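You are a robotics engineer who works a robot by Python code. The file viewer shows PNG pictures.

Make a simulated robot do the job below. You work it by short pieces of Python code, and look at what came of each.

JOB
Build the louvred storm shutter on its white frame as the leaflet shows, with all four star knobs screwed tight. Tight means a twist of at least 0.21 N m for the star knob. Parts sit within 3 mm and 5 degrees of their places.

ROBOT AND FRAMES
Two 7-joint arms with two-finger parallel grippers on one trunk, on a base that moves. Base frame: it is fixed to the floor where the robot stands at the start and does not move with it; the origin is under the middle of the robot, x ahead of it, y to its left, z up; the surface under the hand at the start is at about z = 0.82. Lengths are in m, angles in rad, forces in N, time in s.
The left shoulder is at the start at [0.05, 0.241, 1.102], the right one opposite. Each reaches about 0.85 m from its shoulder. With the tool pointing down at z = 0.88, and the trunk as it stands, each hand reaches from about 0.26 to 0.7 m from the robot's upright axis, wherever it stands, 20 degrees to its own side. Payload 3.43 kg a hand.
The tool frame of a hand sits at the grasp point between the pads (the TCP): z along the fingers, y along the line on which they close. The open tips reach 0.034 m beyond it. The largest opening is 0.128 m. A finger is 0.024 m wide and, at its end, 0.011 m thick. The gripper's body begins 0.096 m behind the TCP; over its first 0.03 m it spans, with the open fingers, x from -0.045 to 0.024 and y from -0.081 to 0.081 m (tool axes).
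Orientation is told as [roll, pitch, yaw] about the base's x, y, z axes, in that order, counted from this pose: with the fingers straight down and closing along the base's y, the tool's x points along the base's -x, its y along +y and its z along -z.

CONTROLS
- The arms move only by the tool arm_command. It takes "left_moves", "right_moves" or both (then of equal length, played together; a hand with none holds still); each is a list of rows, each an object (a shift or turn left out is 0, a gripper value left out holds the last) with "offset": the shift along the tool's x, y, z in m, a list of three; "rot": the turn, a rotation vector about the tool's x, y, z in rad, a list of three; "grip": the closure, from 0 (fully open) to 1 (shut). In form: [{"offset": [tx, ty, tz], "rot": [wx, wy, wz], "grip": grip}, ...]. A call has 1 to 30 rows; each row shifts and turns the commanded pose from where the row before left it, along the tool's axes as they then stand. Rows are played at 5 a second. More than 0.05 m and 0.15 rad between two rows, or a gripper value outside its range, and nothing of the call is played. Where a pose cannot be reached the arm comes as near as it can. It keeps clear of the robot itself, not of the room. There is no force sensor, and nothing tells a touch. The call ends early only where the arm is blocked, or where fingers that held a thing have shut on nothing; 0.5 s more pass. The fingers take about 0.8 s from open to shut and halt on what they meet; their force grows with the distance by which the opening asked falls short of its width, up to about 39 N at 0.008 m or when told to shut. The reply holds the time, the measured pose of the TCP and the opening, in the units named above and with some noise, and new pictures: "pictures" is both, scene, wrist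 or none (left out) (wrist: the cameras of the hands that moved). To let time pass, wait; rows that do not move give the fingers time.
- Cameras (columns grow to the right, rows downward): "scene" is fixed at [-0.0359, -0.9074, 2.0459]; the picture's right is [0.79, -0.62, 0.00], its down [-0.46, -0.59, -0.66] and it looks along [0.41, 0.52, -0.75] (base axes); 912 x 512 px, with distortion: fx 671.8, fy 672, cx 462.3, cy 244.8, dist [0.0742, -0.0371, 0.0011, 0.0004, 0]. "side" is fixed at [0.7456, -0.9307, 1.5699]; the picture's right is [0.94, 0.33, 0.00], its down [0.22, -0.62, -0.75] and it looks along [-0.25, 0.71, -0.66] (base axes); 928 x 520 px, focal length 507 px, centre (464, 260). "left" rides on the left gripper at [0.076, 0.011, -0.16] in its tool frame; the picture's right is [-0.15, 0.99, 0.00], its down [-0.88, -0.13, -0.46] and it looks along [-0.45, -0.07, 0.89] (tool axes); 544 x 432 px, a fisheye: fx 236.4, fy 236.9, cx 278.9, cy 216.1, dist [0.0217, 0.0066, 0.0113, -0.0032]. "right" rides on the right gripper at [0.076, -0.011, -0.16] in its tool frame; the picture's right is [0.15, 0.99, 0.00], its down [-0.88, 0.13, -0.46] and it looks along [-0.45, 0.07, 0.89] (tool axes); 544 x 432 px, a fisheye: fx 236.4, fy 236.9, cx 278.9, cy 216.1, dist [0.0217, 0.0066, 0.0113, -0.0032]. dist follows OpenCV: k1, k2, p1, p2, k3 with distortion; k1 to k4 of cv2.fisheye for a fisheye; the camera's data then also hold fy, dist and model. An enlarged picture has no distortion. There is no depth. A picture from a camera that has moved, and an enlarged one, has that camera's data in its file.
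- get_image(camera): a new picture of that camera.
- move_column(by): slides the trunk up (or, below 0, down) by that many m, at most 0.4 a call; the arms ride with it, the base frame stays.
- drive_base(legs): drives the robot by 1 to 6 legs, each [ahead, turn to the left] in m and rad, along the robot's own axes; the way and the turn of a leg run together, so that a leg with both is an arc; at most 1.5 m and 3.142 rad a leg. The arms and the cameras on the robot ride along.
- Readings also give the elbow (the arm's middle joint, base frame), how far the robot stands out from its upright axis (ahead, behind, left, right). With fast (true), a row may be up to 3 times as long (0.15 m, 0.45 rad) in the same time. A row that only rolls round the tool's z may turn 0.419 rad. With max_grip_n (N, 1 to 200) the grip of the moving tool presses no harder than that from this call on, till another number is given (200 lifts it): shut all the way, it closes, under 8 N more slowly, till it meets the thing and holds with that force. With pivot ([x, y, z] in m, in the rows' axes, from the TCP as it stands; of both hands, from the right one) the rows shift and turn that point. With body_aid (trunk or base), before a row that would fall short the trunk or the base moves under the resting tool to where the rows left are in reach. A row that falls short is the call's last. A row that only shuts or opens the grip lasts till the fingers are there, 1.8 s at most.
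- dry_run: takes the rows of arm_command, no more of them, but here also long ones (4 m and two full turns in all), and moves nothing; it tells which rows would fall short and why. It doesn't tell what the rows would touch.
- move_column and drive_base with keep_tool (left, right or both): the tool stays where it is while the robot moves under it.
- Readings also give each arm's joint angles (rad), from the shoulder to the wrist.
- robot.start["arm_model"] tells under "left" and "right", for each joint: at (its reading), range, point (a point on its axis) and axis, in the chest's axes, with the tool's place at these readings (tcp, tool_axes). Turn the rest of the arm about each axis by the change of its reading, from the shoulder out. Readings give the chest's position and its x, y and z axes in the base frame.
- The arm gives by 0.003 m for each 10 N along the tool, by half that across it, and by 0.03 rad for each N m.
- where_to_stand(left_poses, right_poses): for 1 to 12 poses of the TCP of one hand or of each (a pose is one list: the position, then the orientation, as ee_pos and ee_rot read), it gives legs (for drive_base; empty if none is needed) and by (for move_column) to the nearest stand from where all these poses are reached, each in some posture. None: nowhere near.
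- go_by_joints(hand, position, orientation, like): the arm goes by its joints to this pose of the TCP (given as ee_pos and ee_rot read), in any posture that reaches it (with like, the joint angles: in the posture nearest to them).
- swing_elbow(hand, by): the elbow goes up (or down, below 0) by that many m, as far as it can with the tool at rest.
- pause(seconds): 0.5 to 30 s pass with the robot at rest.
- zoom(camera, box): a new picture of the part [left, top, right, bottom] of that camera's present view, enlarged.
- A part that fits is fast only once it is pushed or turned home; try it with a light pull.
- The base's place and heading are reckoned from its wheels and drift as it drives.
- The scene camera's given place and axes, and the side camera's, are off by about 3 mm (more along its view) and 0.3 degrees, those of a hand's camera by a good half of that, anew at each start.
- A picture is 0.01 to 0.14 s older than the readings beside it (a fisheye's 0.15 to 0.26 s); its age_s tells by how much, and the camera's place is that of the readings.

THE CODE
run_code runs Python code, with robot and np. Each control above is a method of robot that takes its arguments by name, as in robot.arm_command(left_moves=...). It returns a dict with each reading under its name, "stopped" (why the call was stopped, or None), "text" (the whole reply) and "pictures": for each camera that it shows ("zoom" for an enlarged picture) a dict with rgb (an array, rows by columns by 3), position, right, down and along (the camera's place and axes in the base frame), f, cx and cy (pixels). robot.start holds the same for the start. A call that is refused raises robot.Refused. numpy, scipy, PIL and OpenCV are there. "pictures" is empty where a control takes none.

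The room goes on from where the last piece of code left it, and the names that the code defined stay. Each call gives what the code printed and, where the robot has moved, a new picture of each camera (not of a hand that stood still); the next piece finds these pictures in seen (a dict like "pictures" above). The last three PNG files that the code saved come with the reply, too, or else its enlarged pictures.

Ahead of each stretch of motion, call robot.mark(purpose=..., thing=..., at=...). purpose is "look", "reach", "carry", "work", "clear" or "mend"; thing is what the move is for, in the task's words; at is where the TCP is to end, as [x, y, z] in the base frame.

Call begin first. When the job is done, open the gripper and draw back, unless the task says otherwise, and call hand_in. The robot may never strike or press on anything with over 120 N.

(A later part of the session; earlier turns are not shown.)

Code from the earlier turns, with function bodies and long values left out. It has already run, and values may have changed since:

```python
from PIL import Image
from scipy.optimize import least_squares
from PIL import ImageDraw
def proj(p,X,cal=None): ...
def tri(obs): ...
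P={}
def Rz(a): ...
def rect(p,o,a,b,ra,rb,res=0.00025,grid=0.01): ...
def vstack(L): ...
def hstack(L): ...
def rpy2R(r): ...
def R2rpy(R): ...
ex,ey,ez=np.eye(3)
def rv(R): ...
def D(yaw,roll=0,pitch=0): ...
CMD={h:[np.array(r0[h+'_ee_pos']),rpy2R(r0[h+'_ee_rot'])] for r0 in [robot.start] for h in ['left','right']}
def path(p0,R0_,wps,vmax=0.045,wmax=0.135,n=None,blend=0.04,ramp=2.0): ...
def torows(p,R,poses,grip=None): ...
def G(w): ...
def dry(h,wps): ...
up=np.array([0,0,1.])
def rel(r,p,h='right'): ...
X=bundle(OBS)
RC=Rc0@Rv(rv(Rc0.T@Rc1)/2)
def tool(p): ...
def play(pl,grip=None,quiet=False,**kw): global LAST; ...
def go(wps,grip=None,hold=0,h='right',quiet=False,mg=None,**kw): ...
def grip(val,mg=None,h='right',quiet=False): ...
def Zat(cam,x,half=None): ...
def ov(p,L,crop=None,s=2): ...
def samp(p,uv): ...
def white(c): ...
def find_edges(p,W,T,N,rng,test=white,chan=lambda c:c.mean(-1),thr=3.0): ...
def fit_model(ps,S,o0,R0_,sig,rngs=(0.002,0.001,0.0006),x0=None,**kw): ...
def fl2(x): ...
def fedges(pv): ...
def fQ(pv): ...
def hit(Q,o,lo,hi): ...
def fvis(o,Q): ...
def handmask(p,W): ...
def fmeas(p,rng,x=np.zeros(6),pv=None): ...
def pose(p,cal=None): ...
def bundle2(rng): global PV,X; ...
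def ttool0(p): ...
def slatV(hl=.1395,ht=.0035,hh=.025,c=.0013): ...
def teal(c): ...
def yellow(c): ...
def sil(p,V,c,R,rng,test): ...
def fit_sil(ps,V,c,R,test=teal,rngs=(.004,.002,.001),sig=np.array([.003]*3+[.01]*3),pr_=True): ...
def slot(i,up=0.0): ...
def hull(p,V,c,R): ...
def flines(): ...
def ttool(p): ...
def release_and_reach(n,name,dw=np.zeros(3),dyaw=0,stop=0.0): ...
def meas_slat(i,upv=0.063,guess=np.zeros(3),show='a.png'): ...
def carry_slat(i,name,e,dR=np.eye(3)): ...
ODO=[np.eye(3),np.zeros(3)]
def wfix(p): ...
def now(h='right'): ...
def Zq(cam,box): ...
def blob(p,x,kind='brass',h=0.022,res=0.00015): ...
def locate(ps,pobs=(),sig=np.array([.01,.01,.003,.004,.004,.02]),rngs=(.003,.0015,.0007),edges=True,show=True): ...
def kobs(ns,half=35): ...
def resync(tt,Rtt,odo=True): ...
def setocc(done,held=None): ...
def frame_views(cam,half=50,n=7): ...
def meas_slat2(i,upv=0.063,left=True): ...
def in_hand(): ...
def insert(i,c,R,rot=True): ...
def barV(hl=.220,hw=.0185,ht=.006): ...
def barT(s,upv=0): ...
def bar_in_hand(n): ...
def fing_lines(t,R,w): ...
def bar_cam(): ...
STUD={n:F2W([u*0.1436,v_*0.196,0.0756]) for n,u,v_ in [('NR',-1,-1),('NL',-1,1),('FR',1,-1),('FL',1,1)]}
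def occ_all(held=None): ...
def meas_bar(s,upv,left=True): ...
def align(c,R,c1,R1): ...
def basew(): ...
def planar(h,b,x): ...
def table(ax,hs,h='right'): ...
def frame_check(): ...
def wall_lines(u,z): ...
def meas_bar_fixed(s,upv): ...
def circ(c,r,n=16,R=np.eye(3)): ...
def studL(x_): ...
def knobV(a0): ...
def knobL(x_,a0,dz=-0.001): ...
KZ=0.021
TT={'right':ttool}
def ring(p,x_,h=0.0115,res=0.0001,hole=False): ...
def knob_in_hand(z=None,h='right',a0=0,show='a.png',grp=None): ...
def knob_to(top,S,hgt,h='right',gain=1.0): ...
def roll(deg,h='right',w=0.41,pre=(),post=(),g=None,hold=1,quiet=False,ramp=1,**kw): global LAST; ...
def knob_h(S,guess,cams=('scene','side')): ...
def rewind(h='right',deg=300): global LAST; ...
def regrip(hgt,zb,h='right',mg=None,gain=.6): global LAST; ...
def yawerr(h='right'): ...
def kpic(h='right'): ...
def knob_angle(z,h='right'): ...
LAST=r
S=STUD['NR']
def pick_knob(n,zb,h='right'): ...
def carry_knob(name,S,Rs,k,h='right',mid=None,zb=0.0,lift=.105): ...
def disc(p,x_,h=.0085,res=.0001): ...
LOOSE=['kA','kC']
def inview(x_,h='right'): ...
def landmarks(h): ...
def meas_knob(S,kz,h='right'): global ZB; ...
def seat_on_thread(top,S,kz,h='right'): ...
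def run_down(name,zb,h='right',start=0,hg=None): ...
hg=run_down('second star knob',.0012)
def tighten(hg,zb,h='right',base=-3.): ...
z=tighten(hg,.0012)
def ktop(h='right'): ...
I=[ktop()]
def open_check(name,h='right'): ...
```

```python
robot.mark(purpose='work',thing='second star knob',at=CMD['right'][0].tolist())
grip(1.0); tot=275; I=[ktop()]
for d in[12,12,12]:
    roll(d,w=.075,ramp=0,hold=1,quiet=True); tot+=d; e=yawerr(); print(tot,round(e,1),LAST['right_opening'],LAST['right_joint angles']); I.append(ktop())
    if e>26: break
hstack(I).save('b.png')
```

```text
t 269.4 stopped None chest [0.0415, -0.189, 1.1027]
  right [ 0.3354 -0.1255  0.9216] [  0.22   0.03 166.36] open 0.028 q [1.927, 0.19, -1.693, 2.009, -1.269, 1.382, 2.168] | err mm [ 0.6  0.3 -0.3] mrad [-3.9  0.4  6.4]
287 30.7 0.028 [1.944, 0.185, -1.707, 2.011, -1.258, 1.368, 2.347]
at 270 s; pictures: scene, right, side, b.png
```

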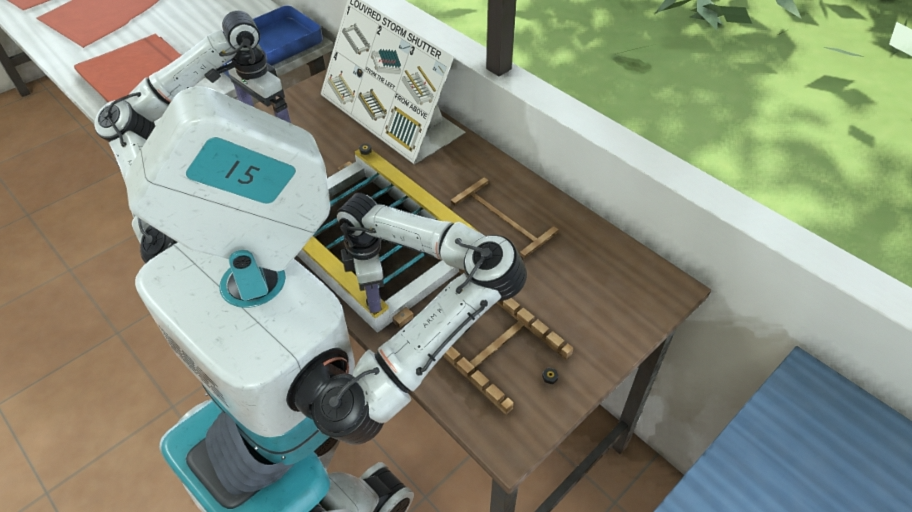

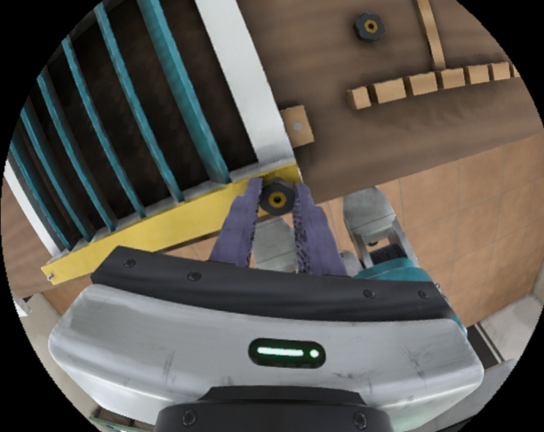

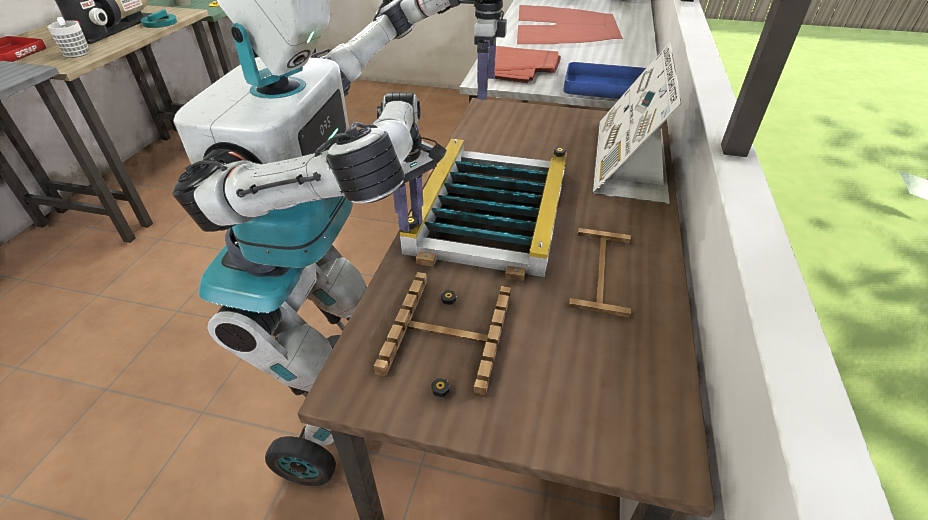

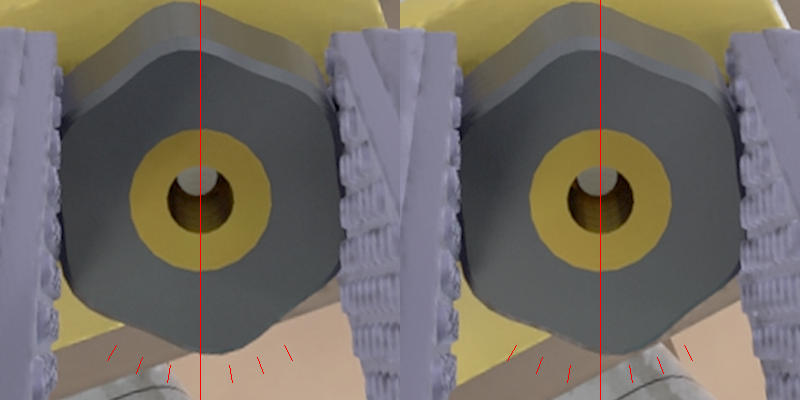

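```python
open_check('second star knob')
p,R=CMD['right']; g=X['kC']+up*KZ; y0=np.degrees(R2rpy(R)[2])-360; yk=-63.; Rk=D(yk); S=STUD['FR']; Rs=D(20)
wps=[(p+up*.045,D(y0+15),.02),(g+up*.07,D(yk-10),.03),(g+up*.003,Rk)]
r=dry('right',wps+[(g+up*.1,Rk),(S+up*.07,Rs),(S+up*.027,Rs),(S+up*.027,D(20-150)),(S+up*.027,D(20-300))])
L=fing_lines(g,Rk,.052)+knobL(X['kC'],4)
hstack([ov(Zat(cam,X['kC']),L,(X['kC'],350),2) for cam in('scene','side')]).save('a.png')
```

```text
t 271.2 stopped None chest [0.0416, -0.1886, 1.1027]
  right [ 0.3349 -0.1242  0.921 ] [  0.01  -0.05 154.17] open 0.046 q [1.946, 0.188, -1.709, 2.011, -1.257, 1.361, 2.374] | err mm [ 0.1  1.6 -0.9] mrad [0.2 0.9 3. ]
spring mrad 27.7 joint7 27 -> N m 0.92 {'side': 5.89}
every row is in reach
at 271 s; pictures: scene, right, side, a.png
```

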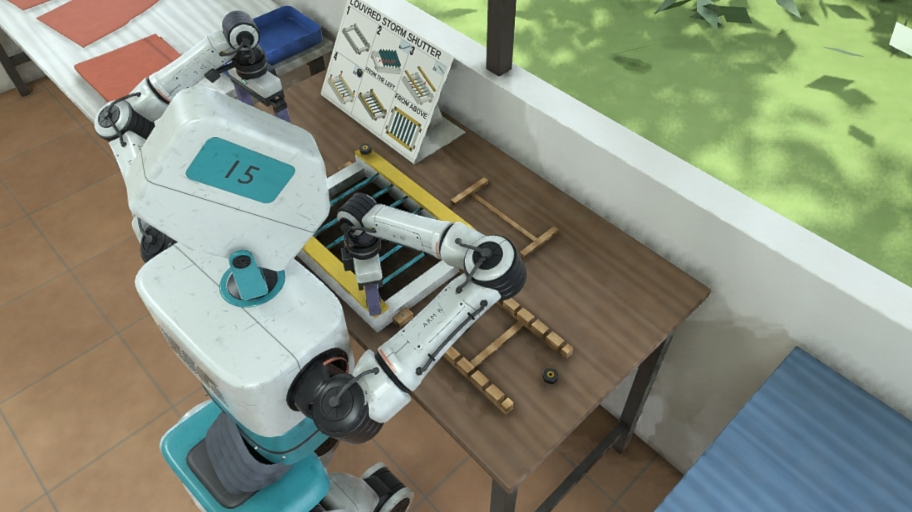

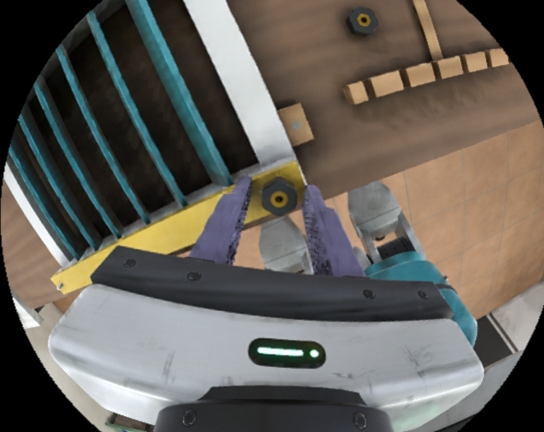

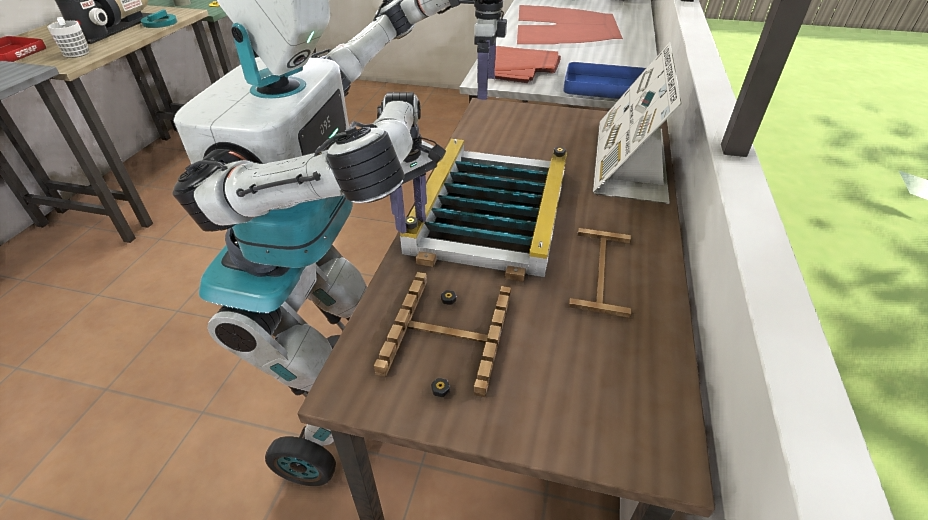

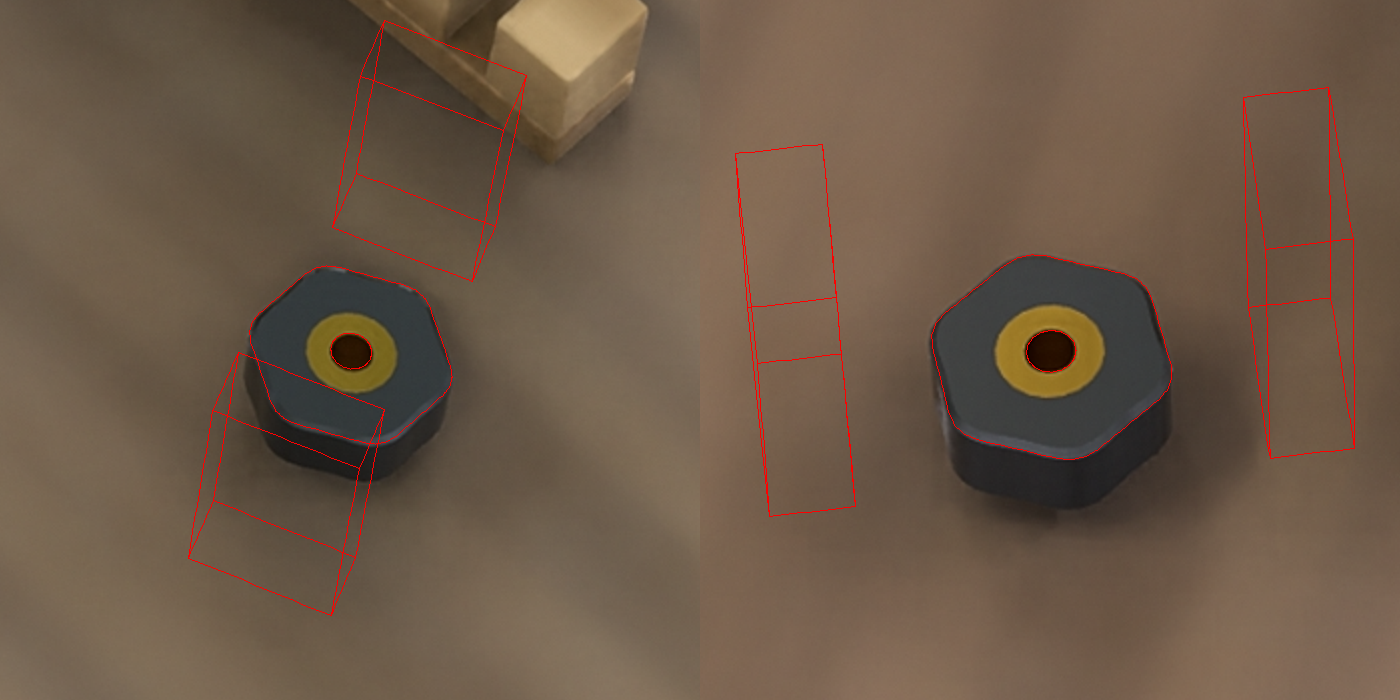

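```python
robot.mark(purpose='reach',thing='third star knob',at=g.tolist())
go(wps,hold=2,vmax=.04,wmax=.147,grip={6:G(.052)})
k=pick_knob('kC',.0013); kz=k[2]; LOOSE[:]=['kA']
carry_knob('third star knob',S+np.array([-.001,-.001,0]),Rs,k)
top,Rtt=meas_knob(S,kz); print([l for l in LAST['text'].split('\n') if 'allow' in l])
```

```text
t 275.6 stopped None chest [0.0419, -0.1896, 1.105]
  right [ 0.5371 -0.4591  0.8618] [ -0.17   0.16 -62.86] open 0.0517 q [1.597, 1.145, -1.623, 1.796, -1.564, 1.541, -1.236] | err mm [ 0.5  3.  -1. ] mrad [1.1 3.8 2.4]
  knob in tool [-1.45 -2.95 24.08]
t 277.4 stopped None chest [0.0419, -0.1896, 1.105]
  right [ 0.535  -0.4622  0.8601] [ -0.07   0.18 -62.88] open 0.03 q [1.592, 1.155, -1.625, 1.805, -1.569, 1.536, -1.237] | err mm [-0.  2.  0.] mrad [2.2 2.4 2.2]
  knob in tool [-0.65  0.17 22.37]
t 281.0 stopped None chest [0.0434, -0.1899, 1.1017]
  right [ 0.6212 -0.096   0.9436] [ 0.01 -0.19 20.26] open 0.03 q [1.709, -0.098, -1.555, 0.646, -1.491, 1.679, -2.588] | err mm [0.3 2.3 0.3] mrad [ 1.3 -3.1  4.6]
   lm sc2 [-1.7  0.3  0. ];  locate n [65, 32, 43, 7, 0] pts [-0.7 -0.3] med 0.24 x [ 1.52  0.07  1.27 -2.91 -1.23 -3.1 ] sd [0.2  0.2  0.58 1.48 1.59 1.22]
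  knob in tool [-0.68  0.18 22.37]
  wrist: knob top - stud [ 0.5  2.3 25.4] tilt [ 4.2 -2.2]
  fused [ 0.5  2.3 25.4]
["right joints allow a turn about the tool's z of: [5.585, -0.349]"]
at 281 s; pictures: scene, right, side, a.png
```

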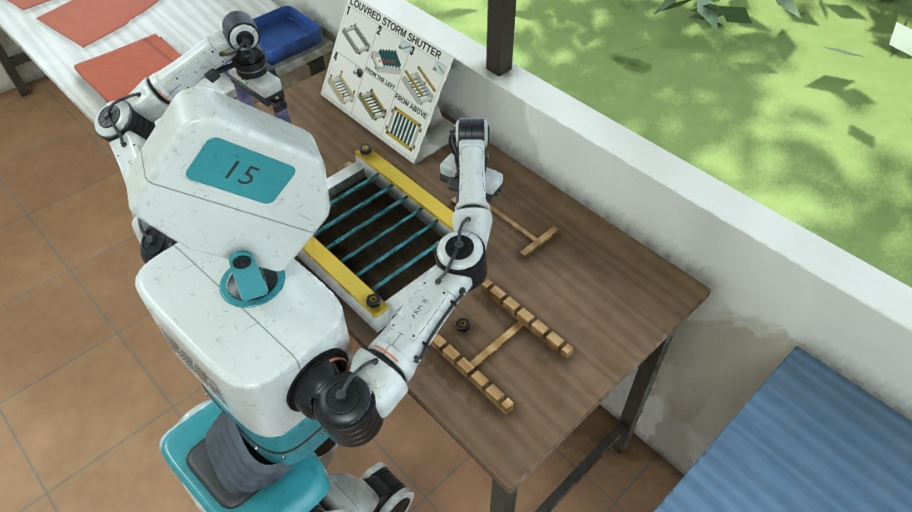

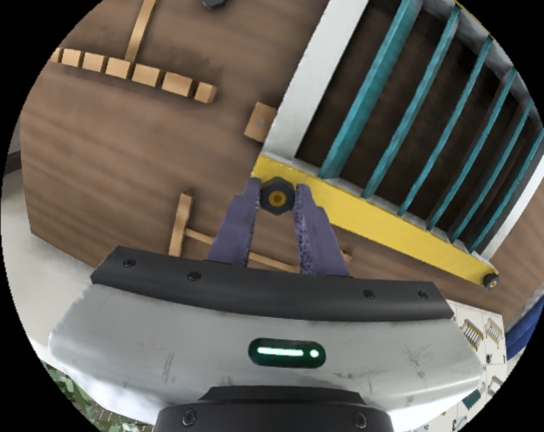

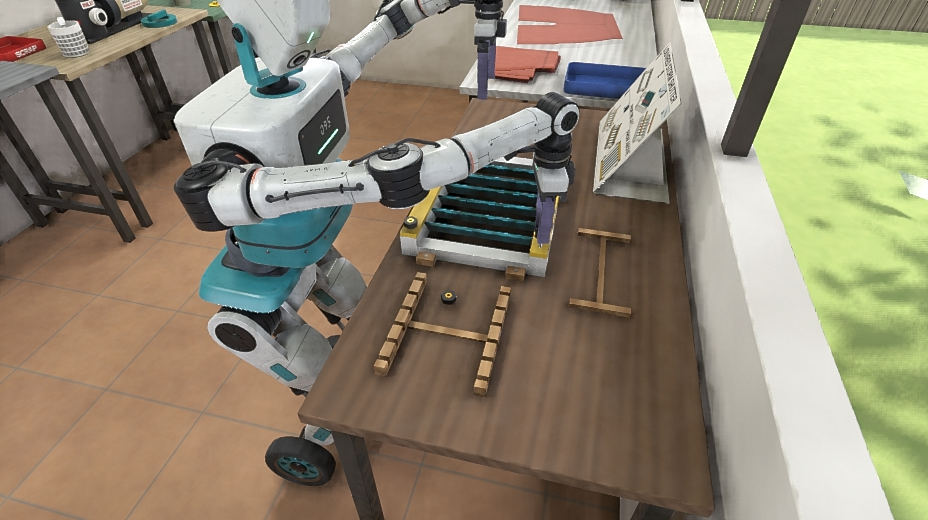

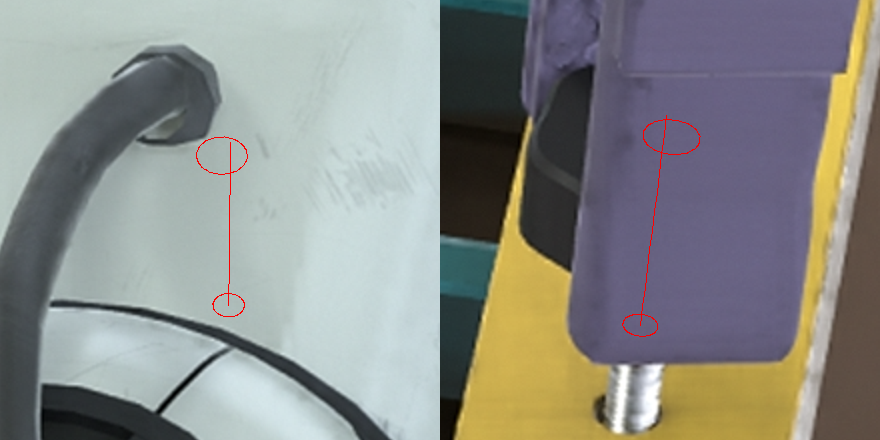

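```python
top=seat_on_thread(top,S,kz)
```

```text
t 281.9 stopped None chest [0.0434, -0.1899, 1.1017]
  right [ 0.6199 -0.0973  0.9363] [ 0.08 -0.16 20.25] open 0.03 q [1.696, -0.079, -1.559, 0.677, -1.494, 1.669, -2.574] | err mm [-0.5  2.8 -0.3] mrad [ 2.3 -2.2  4.3]
   lm sc2 [-2.4  1.5  0. ];  locate n [60, 17, 26, 7, 0] pts [-0.6 -0.2] med 0.15 x [ 2.13 -1.11  2.68 -4.38 -1.59 -4.64] sd [0.2  0.2  0.6  1.55 1.72 1.22]
  knob in tool [-0.68  0.18 22.37]
  wrist: knob top - stud [-0.14 -0.24 19.59] tilt [ 3.6 -2.7]
  fused [-0.14 -0.24 19.59]
t 282.8 stopped None chest [0.0434, -0.1899, 1.1017]
  right [ 0.6213 -0.0975  0.9304] [-0.06 -0.21 20.23] open 0.03 q [1.688, -0.077, -1.562, 0.684, -1.497, 1.658, -2.571] | err mm [ 0.8  2.5 -0.7] mrad [ 0.2 -3.8  4. ]
   lm sc2 [-0.9  0.8  0. ];  locate n [59, 17, 27, 0, 8] pts [-0.5 -0.2] med 0.16 x [ 0.67 -0.54  2.83 -3.01  0.15 -3.59] sd [0.2  0.17 0.57 1.45 1.77 1.18]
  knob in tool [-0.68  0.18 22.37]
  wrist: knob top - stud [-0.24  0.15 13.77] tilt [ 3.5 -3.4]
  fused [-0.24  0.15 13.77]
t 283.7 stopped None chest [0.0431, -0.1899, 1.1018]
  right [ 0.6202 -0.0984  0.9276] [ 0.12 -0.01 20.2 ] open 0.03 q [1.681, -0.075, -1.564, 0.684, -1.499, 1.653, -2.573] | err mm [-0.4  1.6  2. ] mrad [2.  0.6 3.4]
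   lm sc2 [-2.8  0.2  0. ];  locate n [59, 16, 21, 0, 11] pts [-0.5 -0.2] med 0.17 x [ 2.44  0.12  2.3  -3.58 -2.43 -2.37] sd [0.19 0.16 0.55 1.42 1.82 1.14]
  knob in tool [-0.65  0.18 22.37]
  wrist: knob top - stud [ 0.39 -0.14 10.52] tilt [ 1.7 -2.3]
  fused [ 0.39 -0.14 10.52]
at 284 s; pictures: scene, right, side, a.png
```

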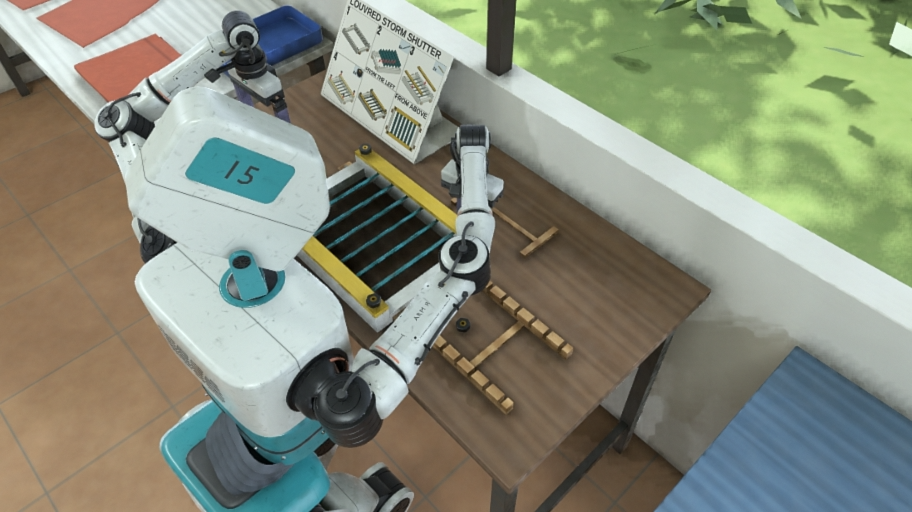

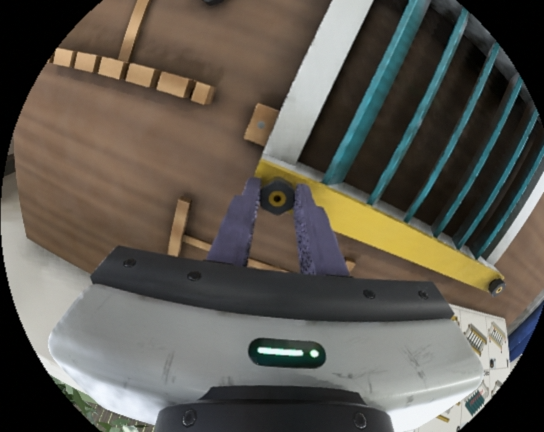

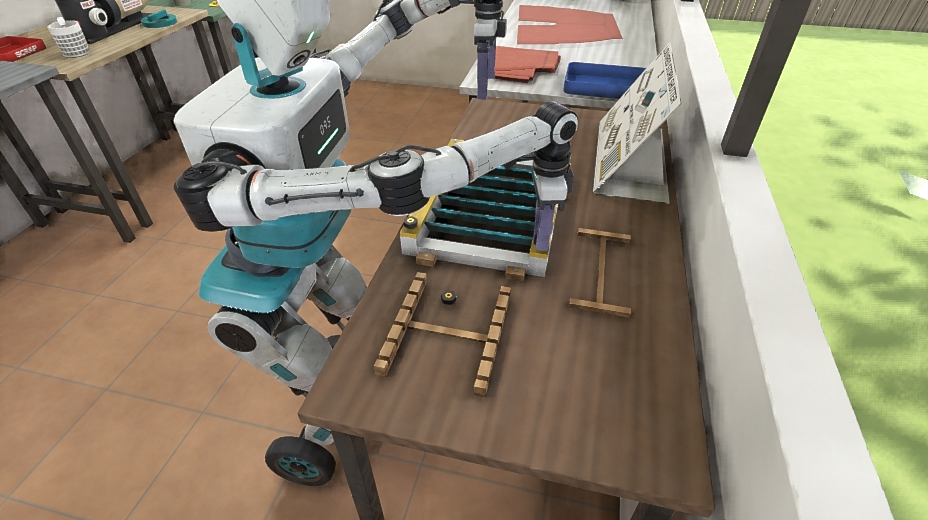

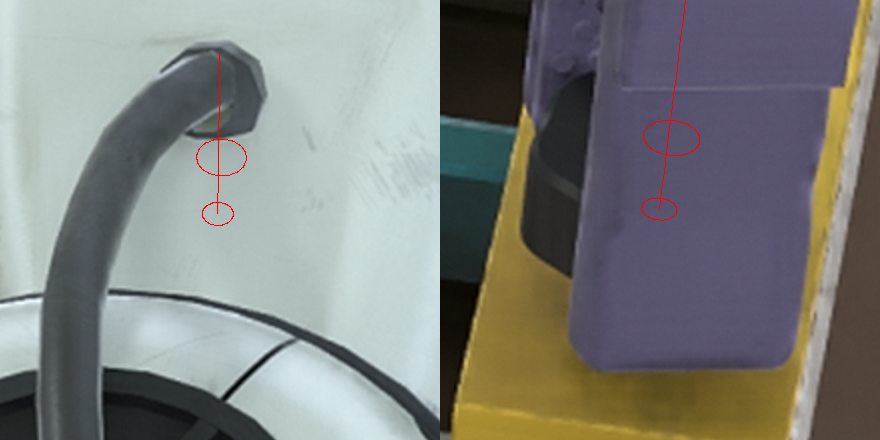

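```python
def run_down(name,zb,h='right',start=0,hg=.0099):
    robot.mark(purpose='work',thing=name,at=(S+up*(KZ+.006)).tolist())
    for i in range(start,4):
        if i: regrip(hg,zb,h)
        roll(300,h,w=.27,quiet=True); hg-=.000833; e=yawerr(h); o=LAST[h+'_opening']
        H=knob_h(S,hg); print(i,round(hg*1000,2),H,'lag',round(e,1),'open',o)
        assert e<16
        if H: assert abs(np.mean(list(H.values()))/1000-hg)<.0005
        rewind(h); H=knob_h(S,hg); print('    ',H)
        if H: assert abs(np.mean(list(H.values()))/1000-hg)<.0005
    return hg
hg=run_down('third star knob',.0018)
```

```text
0 9.07 {'side': 8.95} lag -3.6 open 0.0299
     {}
  knob in tool [-0.61  0.88 21.86]
  gripped 0.028
1 8.23 {'side': 8.15} lag 1.1 open 0.0279
     {}
  knob in tool [-0.37  0.94 21.25]
  gripped 0.0302
2 7.4 {'side': 7.31} lag 7.6 open 0.0297
     {}
  knob in tool [ 0.   -0.4  21.85]
  gripped 0.0298
3 6.57 {'side': 6.48} lag 4.9 open 0.0298
     {}
at 323 s; pictures: scene, right, side, a.png
```

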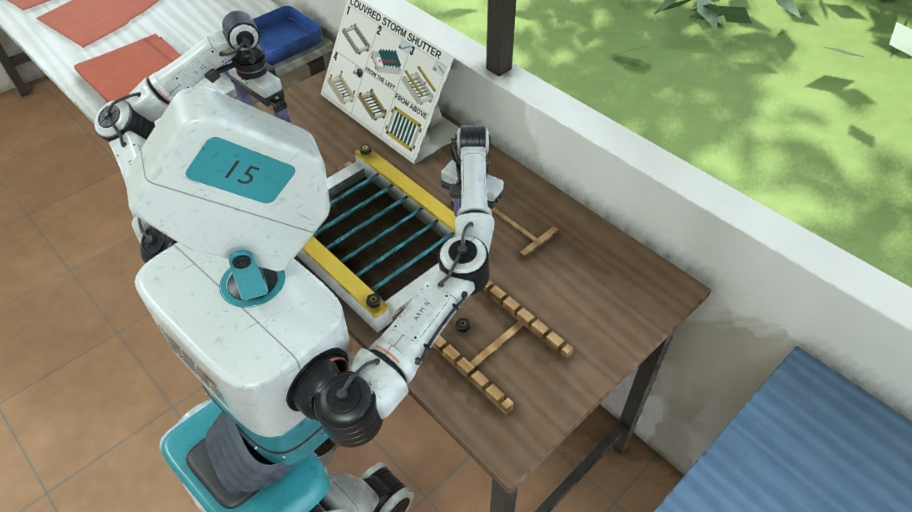

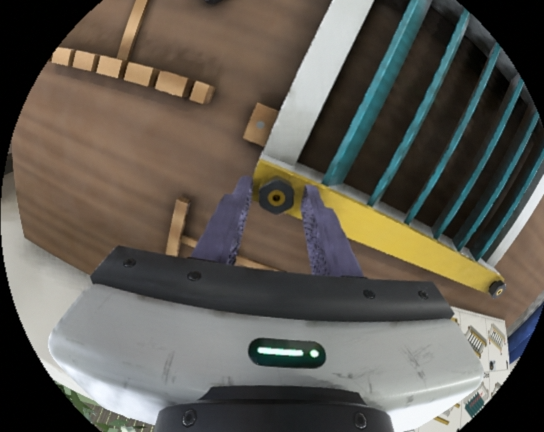

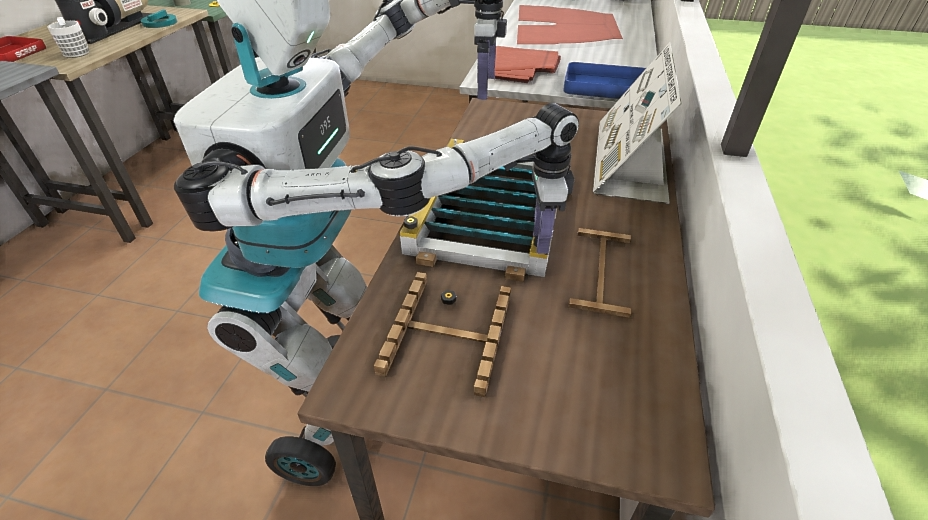

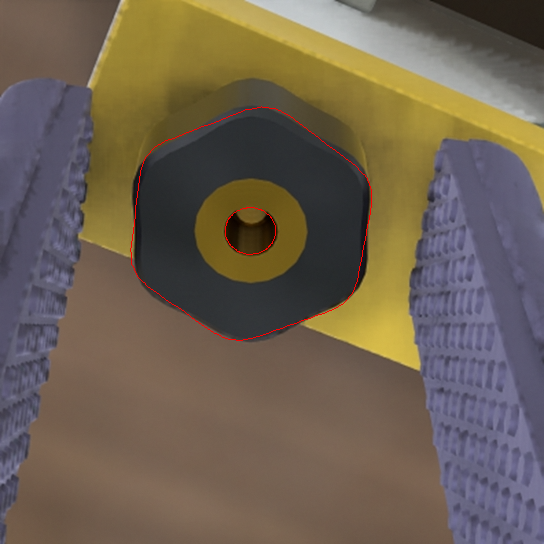

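```python
def tighten(hg,zb,h='right',lim=21.):
    global z
    z=regrip(hg,zb,h,mg=200); tot=0; print('  start',round(yawerr(h),1)); I=[ktop(h)]
    for d in[262,12,7,7,7,7]:
        roll(d,h,w=.27 if d>100 else .075,ramp=2 if d>100 else 0,quiet=True,hold=1); tot+=d; e=yawerr(h); print(tot,'lag',round(e,1),LAST[h+'_opening']); I.append(ktop(h))
        if e>lim: break
    hstack([I[0]]+I[1:][-3:]).save('b.png'); return e
e=tighten(hg,.0018)
if e>21: open_check('third star knob')
```

```text
knob in tool [ 0.15 -0.58 21.87]
  gripped 0.0279
  start 9.7
262 lag 9.0 0.0279
274 lag 16.8 0.0279
281 lag 22.2 0.0278
t 331.3 stopped None chest [0.0417, -0.1895, 1.1039]
  right [ 0.6199 -0.0979  0.9226] [ 0.16 -0.05 99.36] open 0.0456 q [1.691, -0.08, -1.621, 0.674, -1.447, 1.628, 2.323] | err mm [-1.   1.5 -0.2] mrad [0.4 2.8 6.3]
spring mrad 15.8 joint7 12 -> N m 0.53 {'side': 5.8}
at 331 s; pictures: scene, right, side, a.png, b.png
```

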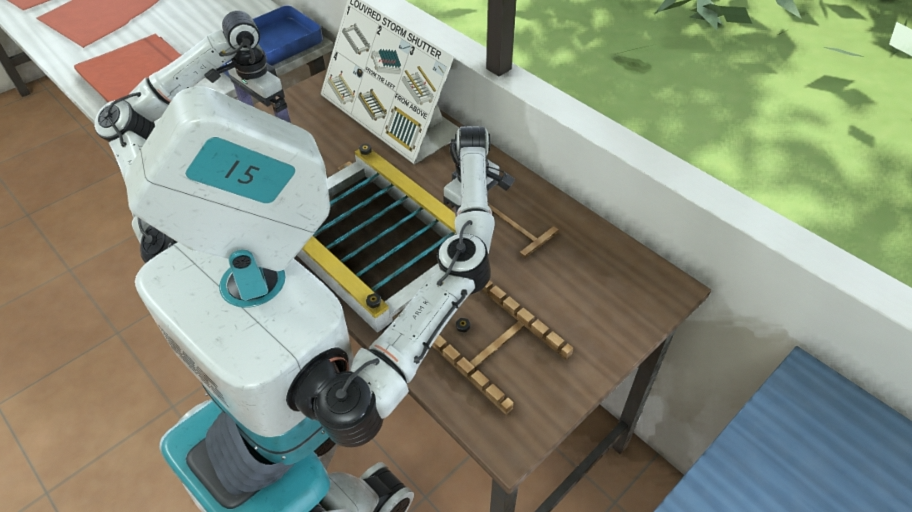

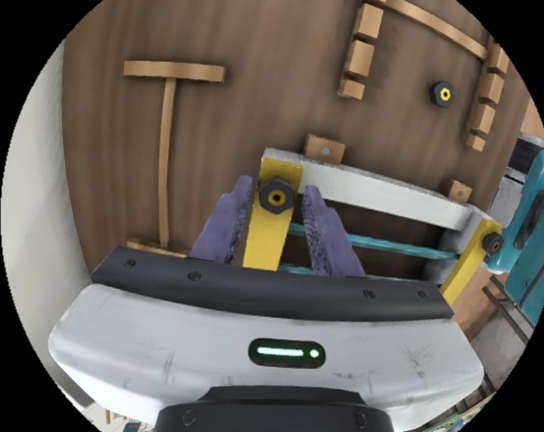

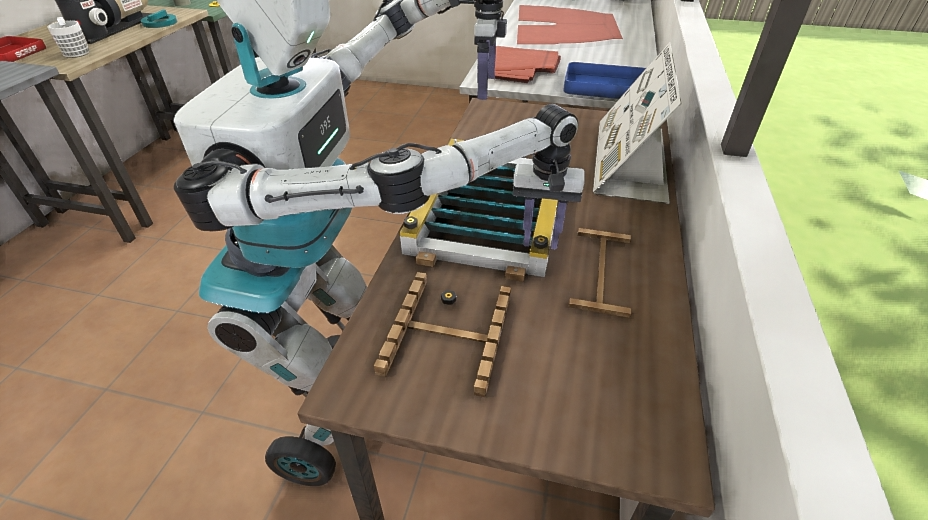

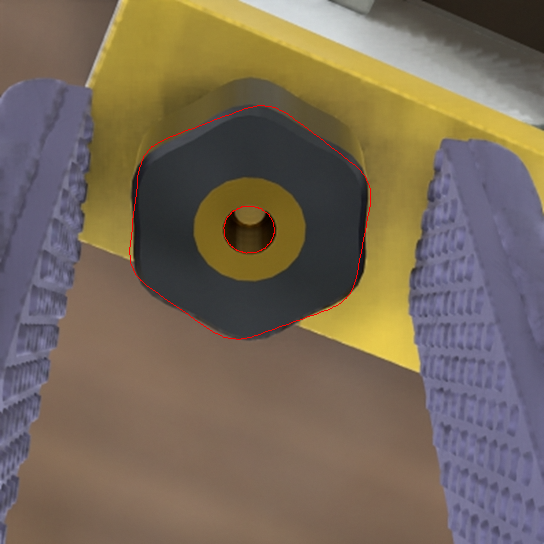

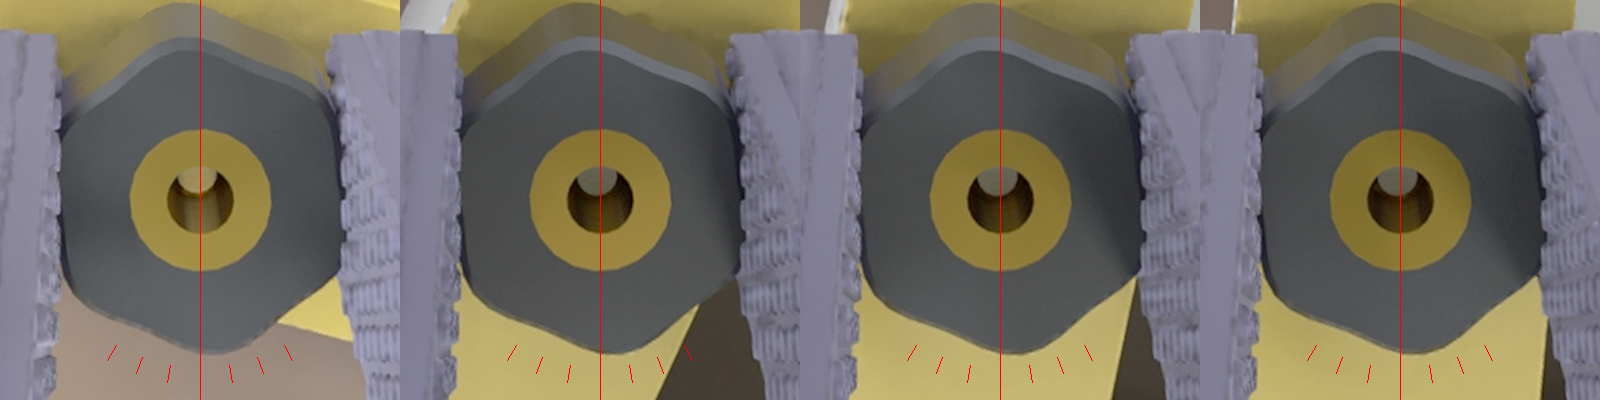

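```python
RCL=rel(robot.start,P['left0'],'left')[1]; TCL=np.array([.076,.011,-.160]); print(RCL, rv(RCL.T@(np.diag([1,-1,1])@RC@np.diag([-1,1,1])))*1000)
TOFFL=np.zeros(3)
def ttoolL(p):
    o,R=pose(p); R=R@RCL.T; return o-R@TCL+R@TOFFL,R
a_,R_=ttoolL(P['l3'])
for o in [[('s11',783,162),('c1',597,492)],[('s11',826,167),('c1',652,463)],[('s11',879,44),('c1',390,270),('l3',391,42)],[('s11',921,47),('c1',444,242),('l3',391,108)]]:
    x_,e=tri([(P[a],(u,v_)) for a,u,v_ in o]); print(R_.T@(x_-a_)*1000,e)
fl=[Zq('left',[165,175,235,245]),Zq('left',[325,150,395,220])]; a_,R_=ttoolL(fl[0])
I=[ov(p,fing_lines(a_,R_,.128),s=1) for p in fl]
a2,R2=ttool(P['r9']); I2=[ov(P[k],fing_lines(a2,R2,.128),s=1) for k in('r9','r10')]
vstack([hstack(I),hstack(I2)]).save('a.png')
```

```text
[[-0.1476 -0.8798 -0.4519]
 [ 0.989  -0.1316 -0.0668]
 [-0.0007 -0.4568  0.8896]] [ 1.2272  0.6287 -2.5611]
[ 12.4715 -75.3617  29.4089] [0.4, 0.4]
[ -9.8338 -75.1261  28.9025] [0.3, 0.3]
[12.937  64.4608 30.6396] [0.3, 0.5, 0.3]
[-10.3473  64.3358  29.2747] [0.7, 0.7, 0.5]
at 331 s; pictures: a.png
```

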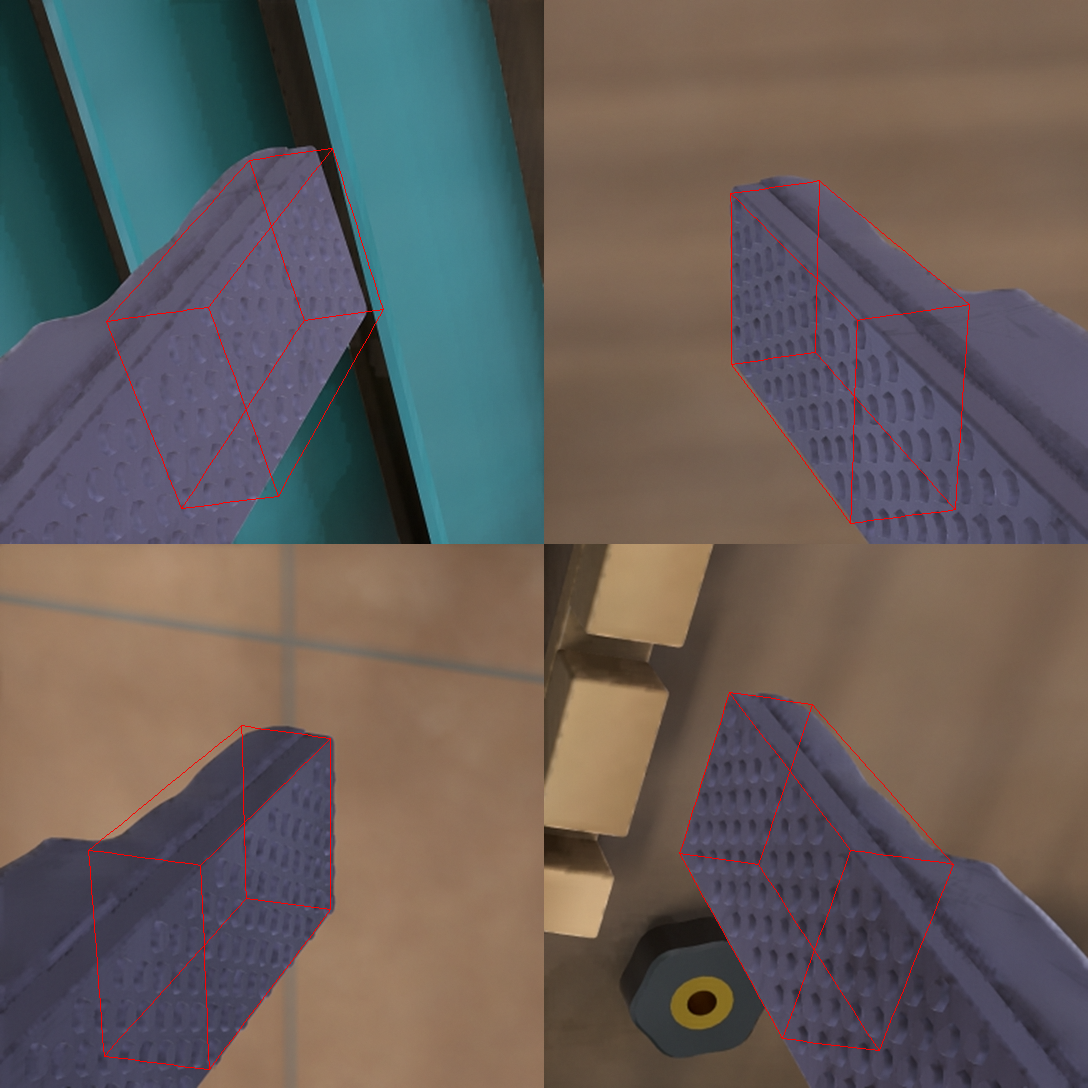

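```python
cs=[(fl[0],(314,147),[.0117,-.0648,.033]),(fl[0],(366,312),[-.0117,-.0648,.033]),(fl[1],(189,187),[.0117,.0648,.033]),(fl[1],(187,365),[-.0117,.0648,.033])]
s=least_squares(lambda x_:np.concatenate([proj(p,a_+R_@(x_+np.array(q)))[0]-uv for p,uv,q in cs]),np.zeros(3),x_scale=1e-3); print(s.x*1000,s.fun)
TOFFL=s.x; TT['left']=ttoolL
def state(h='right'):
    r=LAST; p,R=tool(now()) if h=='right' else ttoolL(now('left'))
    print(' ',h,p,np.round(np.degrees(R2rpy(R)),2),'open',r[h+'_opening'],'q',r[h+'_joint angles'],'| err mm',np.round((p-CMD[h][0])*1000,1),'mrad',np.round(rv(R@CMD[h][1].T)*1000,1)); return p,R
occ_all(); pl=frame_views('left',n=5); po=landmarks('left'); locate(pl,po); tl,Rl=ttoolL(pl[0]); a0,R0l=ttoolL(now('left'))
Rread=ODO[0]@rpy2R(LAST['left_ee_rot'])
print(tl,np.degrees(R2rpy(Rl)),a0,np.degrees(R2rpy(R0l)),np.degrees(R2rpy(Rread)),LAST['left_ee_pos'])
CMD['left']=[tl.copy(),Rz(rv(Rl@Rread.T)[2])@Rread]
g=X['kA']+up*KZ; Rk=D(183); S=STUD['NL']; Rs=D(303)
wl=[((tl+g)/2+up*.04+ex*.02,D(96)),(g+up*.085,D(176),.03),(g+up*.025,Rk)]
r=dry('left',wl[:1]+[(X['kA']+[0,.2,.15],Rk)]+[(S+up*.07,Rs),(S+up*.027,Rs),(S+up*.027,D(303-150)),(S+up*.027,D(3))])
p,R=CMD['right']; wr=[(p+up*.05,R,.025),(np.array([.46,-.60,.98]),D(190))]
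r=dry('right',wr)
L=fing_lines(g,Rk,.052)+knobL(X['kA'],10)
hstack([ov(Zat(cam,X['kA']),L,(X['kA'],350),2) for cam in('scene','side')]).save('a.png')
```

```text
[ 1.7407 -0.8821 -3.5984] [-0.58   -0.181   0.1564 -0.4669 -1.0975  2.2288  1.6066 -1.7006]
   lm sc3 [-1.2 -0.7  0. ];  locate n [79, 58, 28] pts [ 0.8 -0.1] med 0.17 x [ 1.53 -0.32  0.54  3.58  1.73 -2.52] sd [0.46 0.38 1.03 2.13 1.92 1.15]
[0.3664 0.3246 1.0634] [-0.0832  0.0171  8.898 ] [0.3649 0.325  1.0628] [-0.3013 -0.0489  9.0426] [-0.0573 -0.1146  9.022 ] [0.3643, 0.3202, 1.0612]
every row is in reach
every row is in reach
at 331 s; pictures: scene, side, a.png
```

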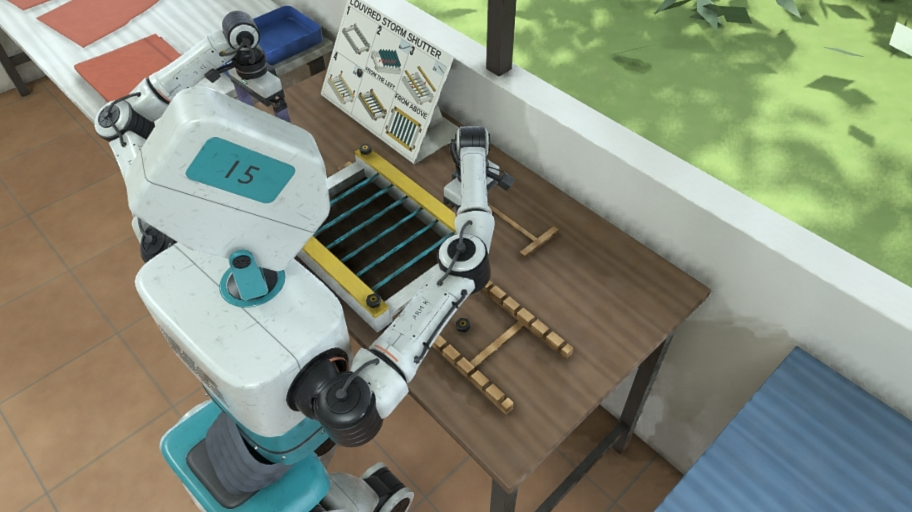

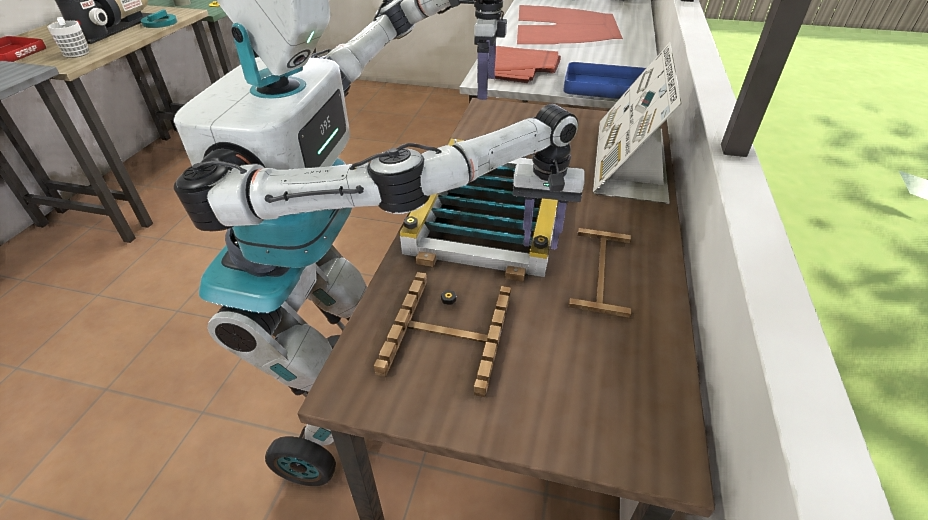

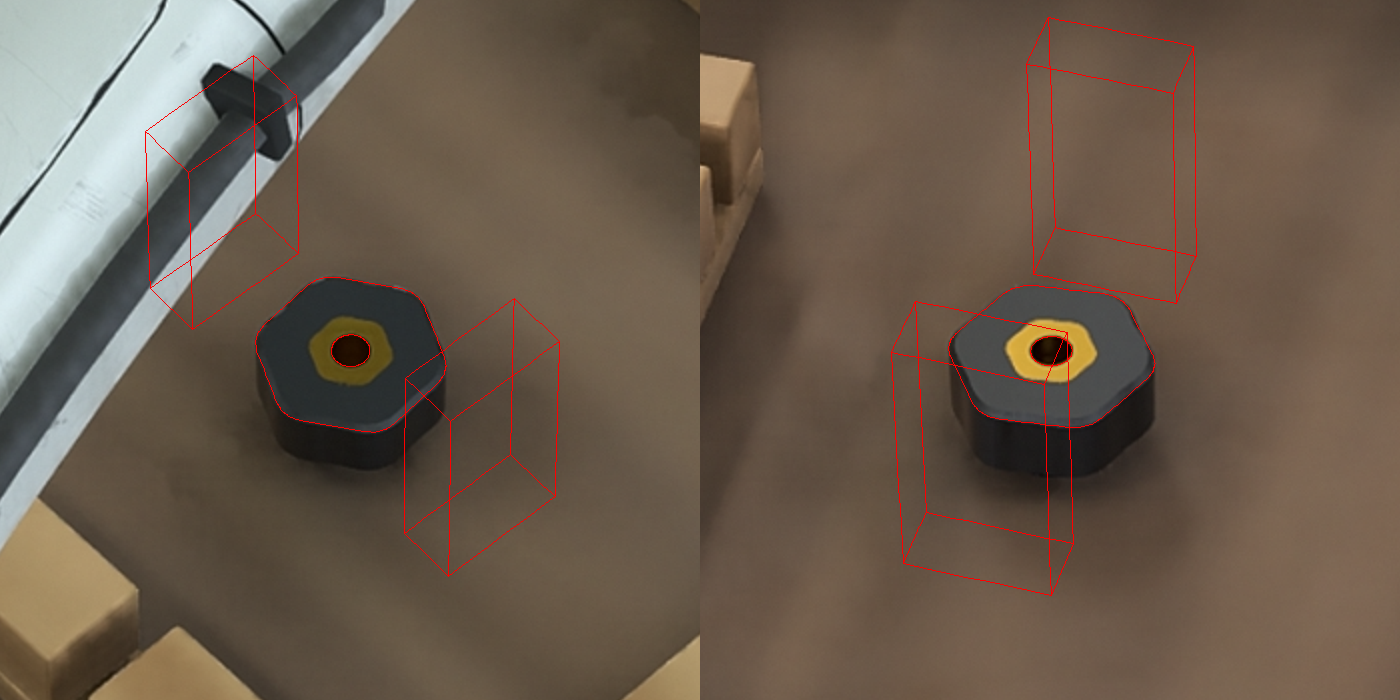

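```python
pl_=path(*CMD['left'],wl,vmax=.04,wmax=.147); pl_+=[pl_[-1]]*2; pr_=path(*CMD['right'],wr,vmax=.045,wmax=.147); print(len(pl_),len(pr_)); pr_+=[pr_[-1]]*(len(pl_)-len(pr_))
r=robot.dry_run(left_moves=torows(*CMD['left'],pl_),right_moves=torows(*CMD['right'],pr_)); print(r['text']); assert 'every row' in r['text']
robot.mark(purpose='reach',thing='fourth star knob',at=g.tolist())
play({'left':pl_,'right':pr_},{'left':{2:G(.052)},'right':{6:0.0}})
pl=frame_views('left',n=4); po=landmarks('left'); a0,_=ttoolL(now('left')); locate(pl,po,sig=np.array([.004,.004,.002,.003,.003,.006])); tl,Rl=ttoolL((pl+[o[0] for o in po])[0]); print(tl,np.degrees(R2rpy(Rl)),(tl-a0)*1000,(g-tl)*1000)
```

```text
26 15
every row is in reach
t 336.8 stopped None chest [0.0417, -0.1895, 1.1041]
  left [ 0.4709 -0.2559  0.8847] [  -0.11   -0.   -177.09] open 0.0523 q [1.941, -0.279, -1.981, 1.203, -1.028, 1.26, 1.211] | err mm [-2.5 -0.9 -0. ] mrad [ 1.9  0.2 -1.5]
  right [ 0.4608 -0.6005  0.9797] [  -0.13    0.11 -169.55] open 0.1279 q [1.796, 1.543, -1.435, 1.857, -1.456, 1.915, 0.311] | err mm [ 0.8 -0.5 -0.3] mrad [ 2.5 -1.5  7.8]
   lm kA [-3.1 -1.6  0. ];   lm sc2 [-3.  -0.4  0. ];  locate n [64, 42, 32] pts [-0.2 -0.2  1.4 -0.4] med 0.56 x [ 2.76  1.54 -0.98  1.16  0.9  -3.22] sd [0.19 0.11 0.31 2.18 1.69 1.17]
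[ 0.4737 -0.2544  0.8837] [  -0.1782   -0.0515 -177.2717] [ 2.7584  1.533  -0.9855] [ -0.265   -0.6325 -23.9867]
at 337 s; pictures: scene, right, left, side, 1271_zoom.png, 1274_zoom.png, 1277_zoom.png
```

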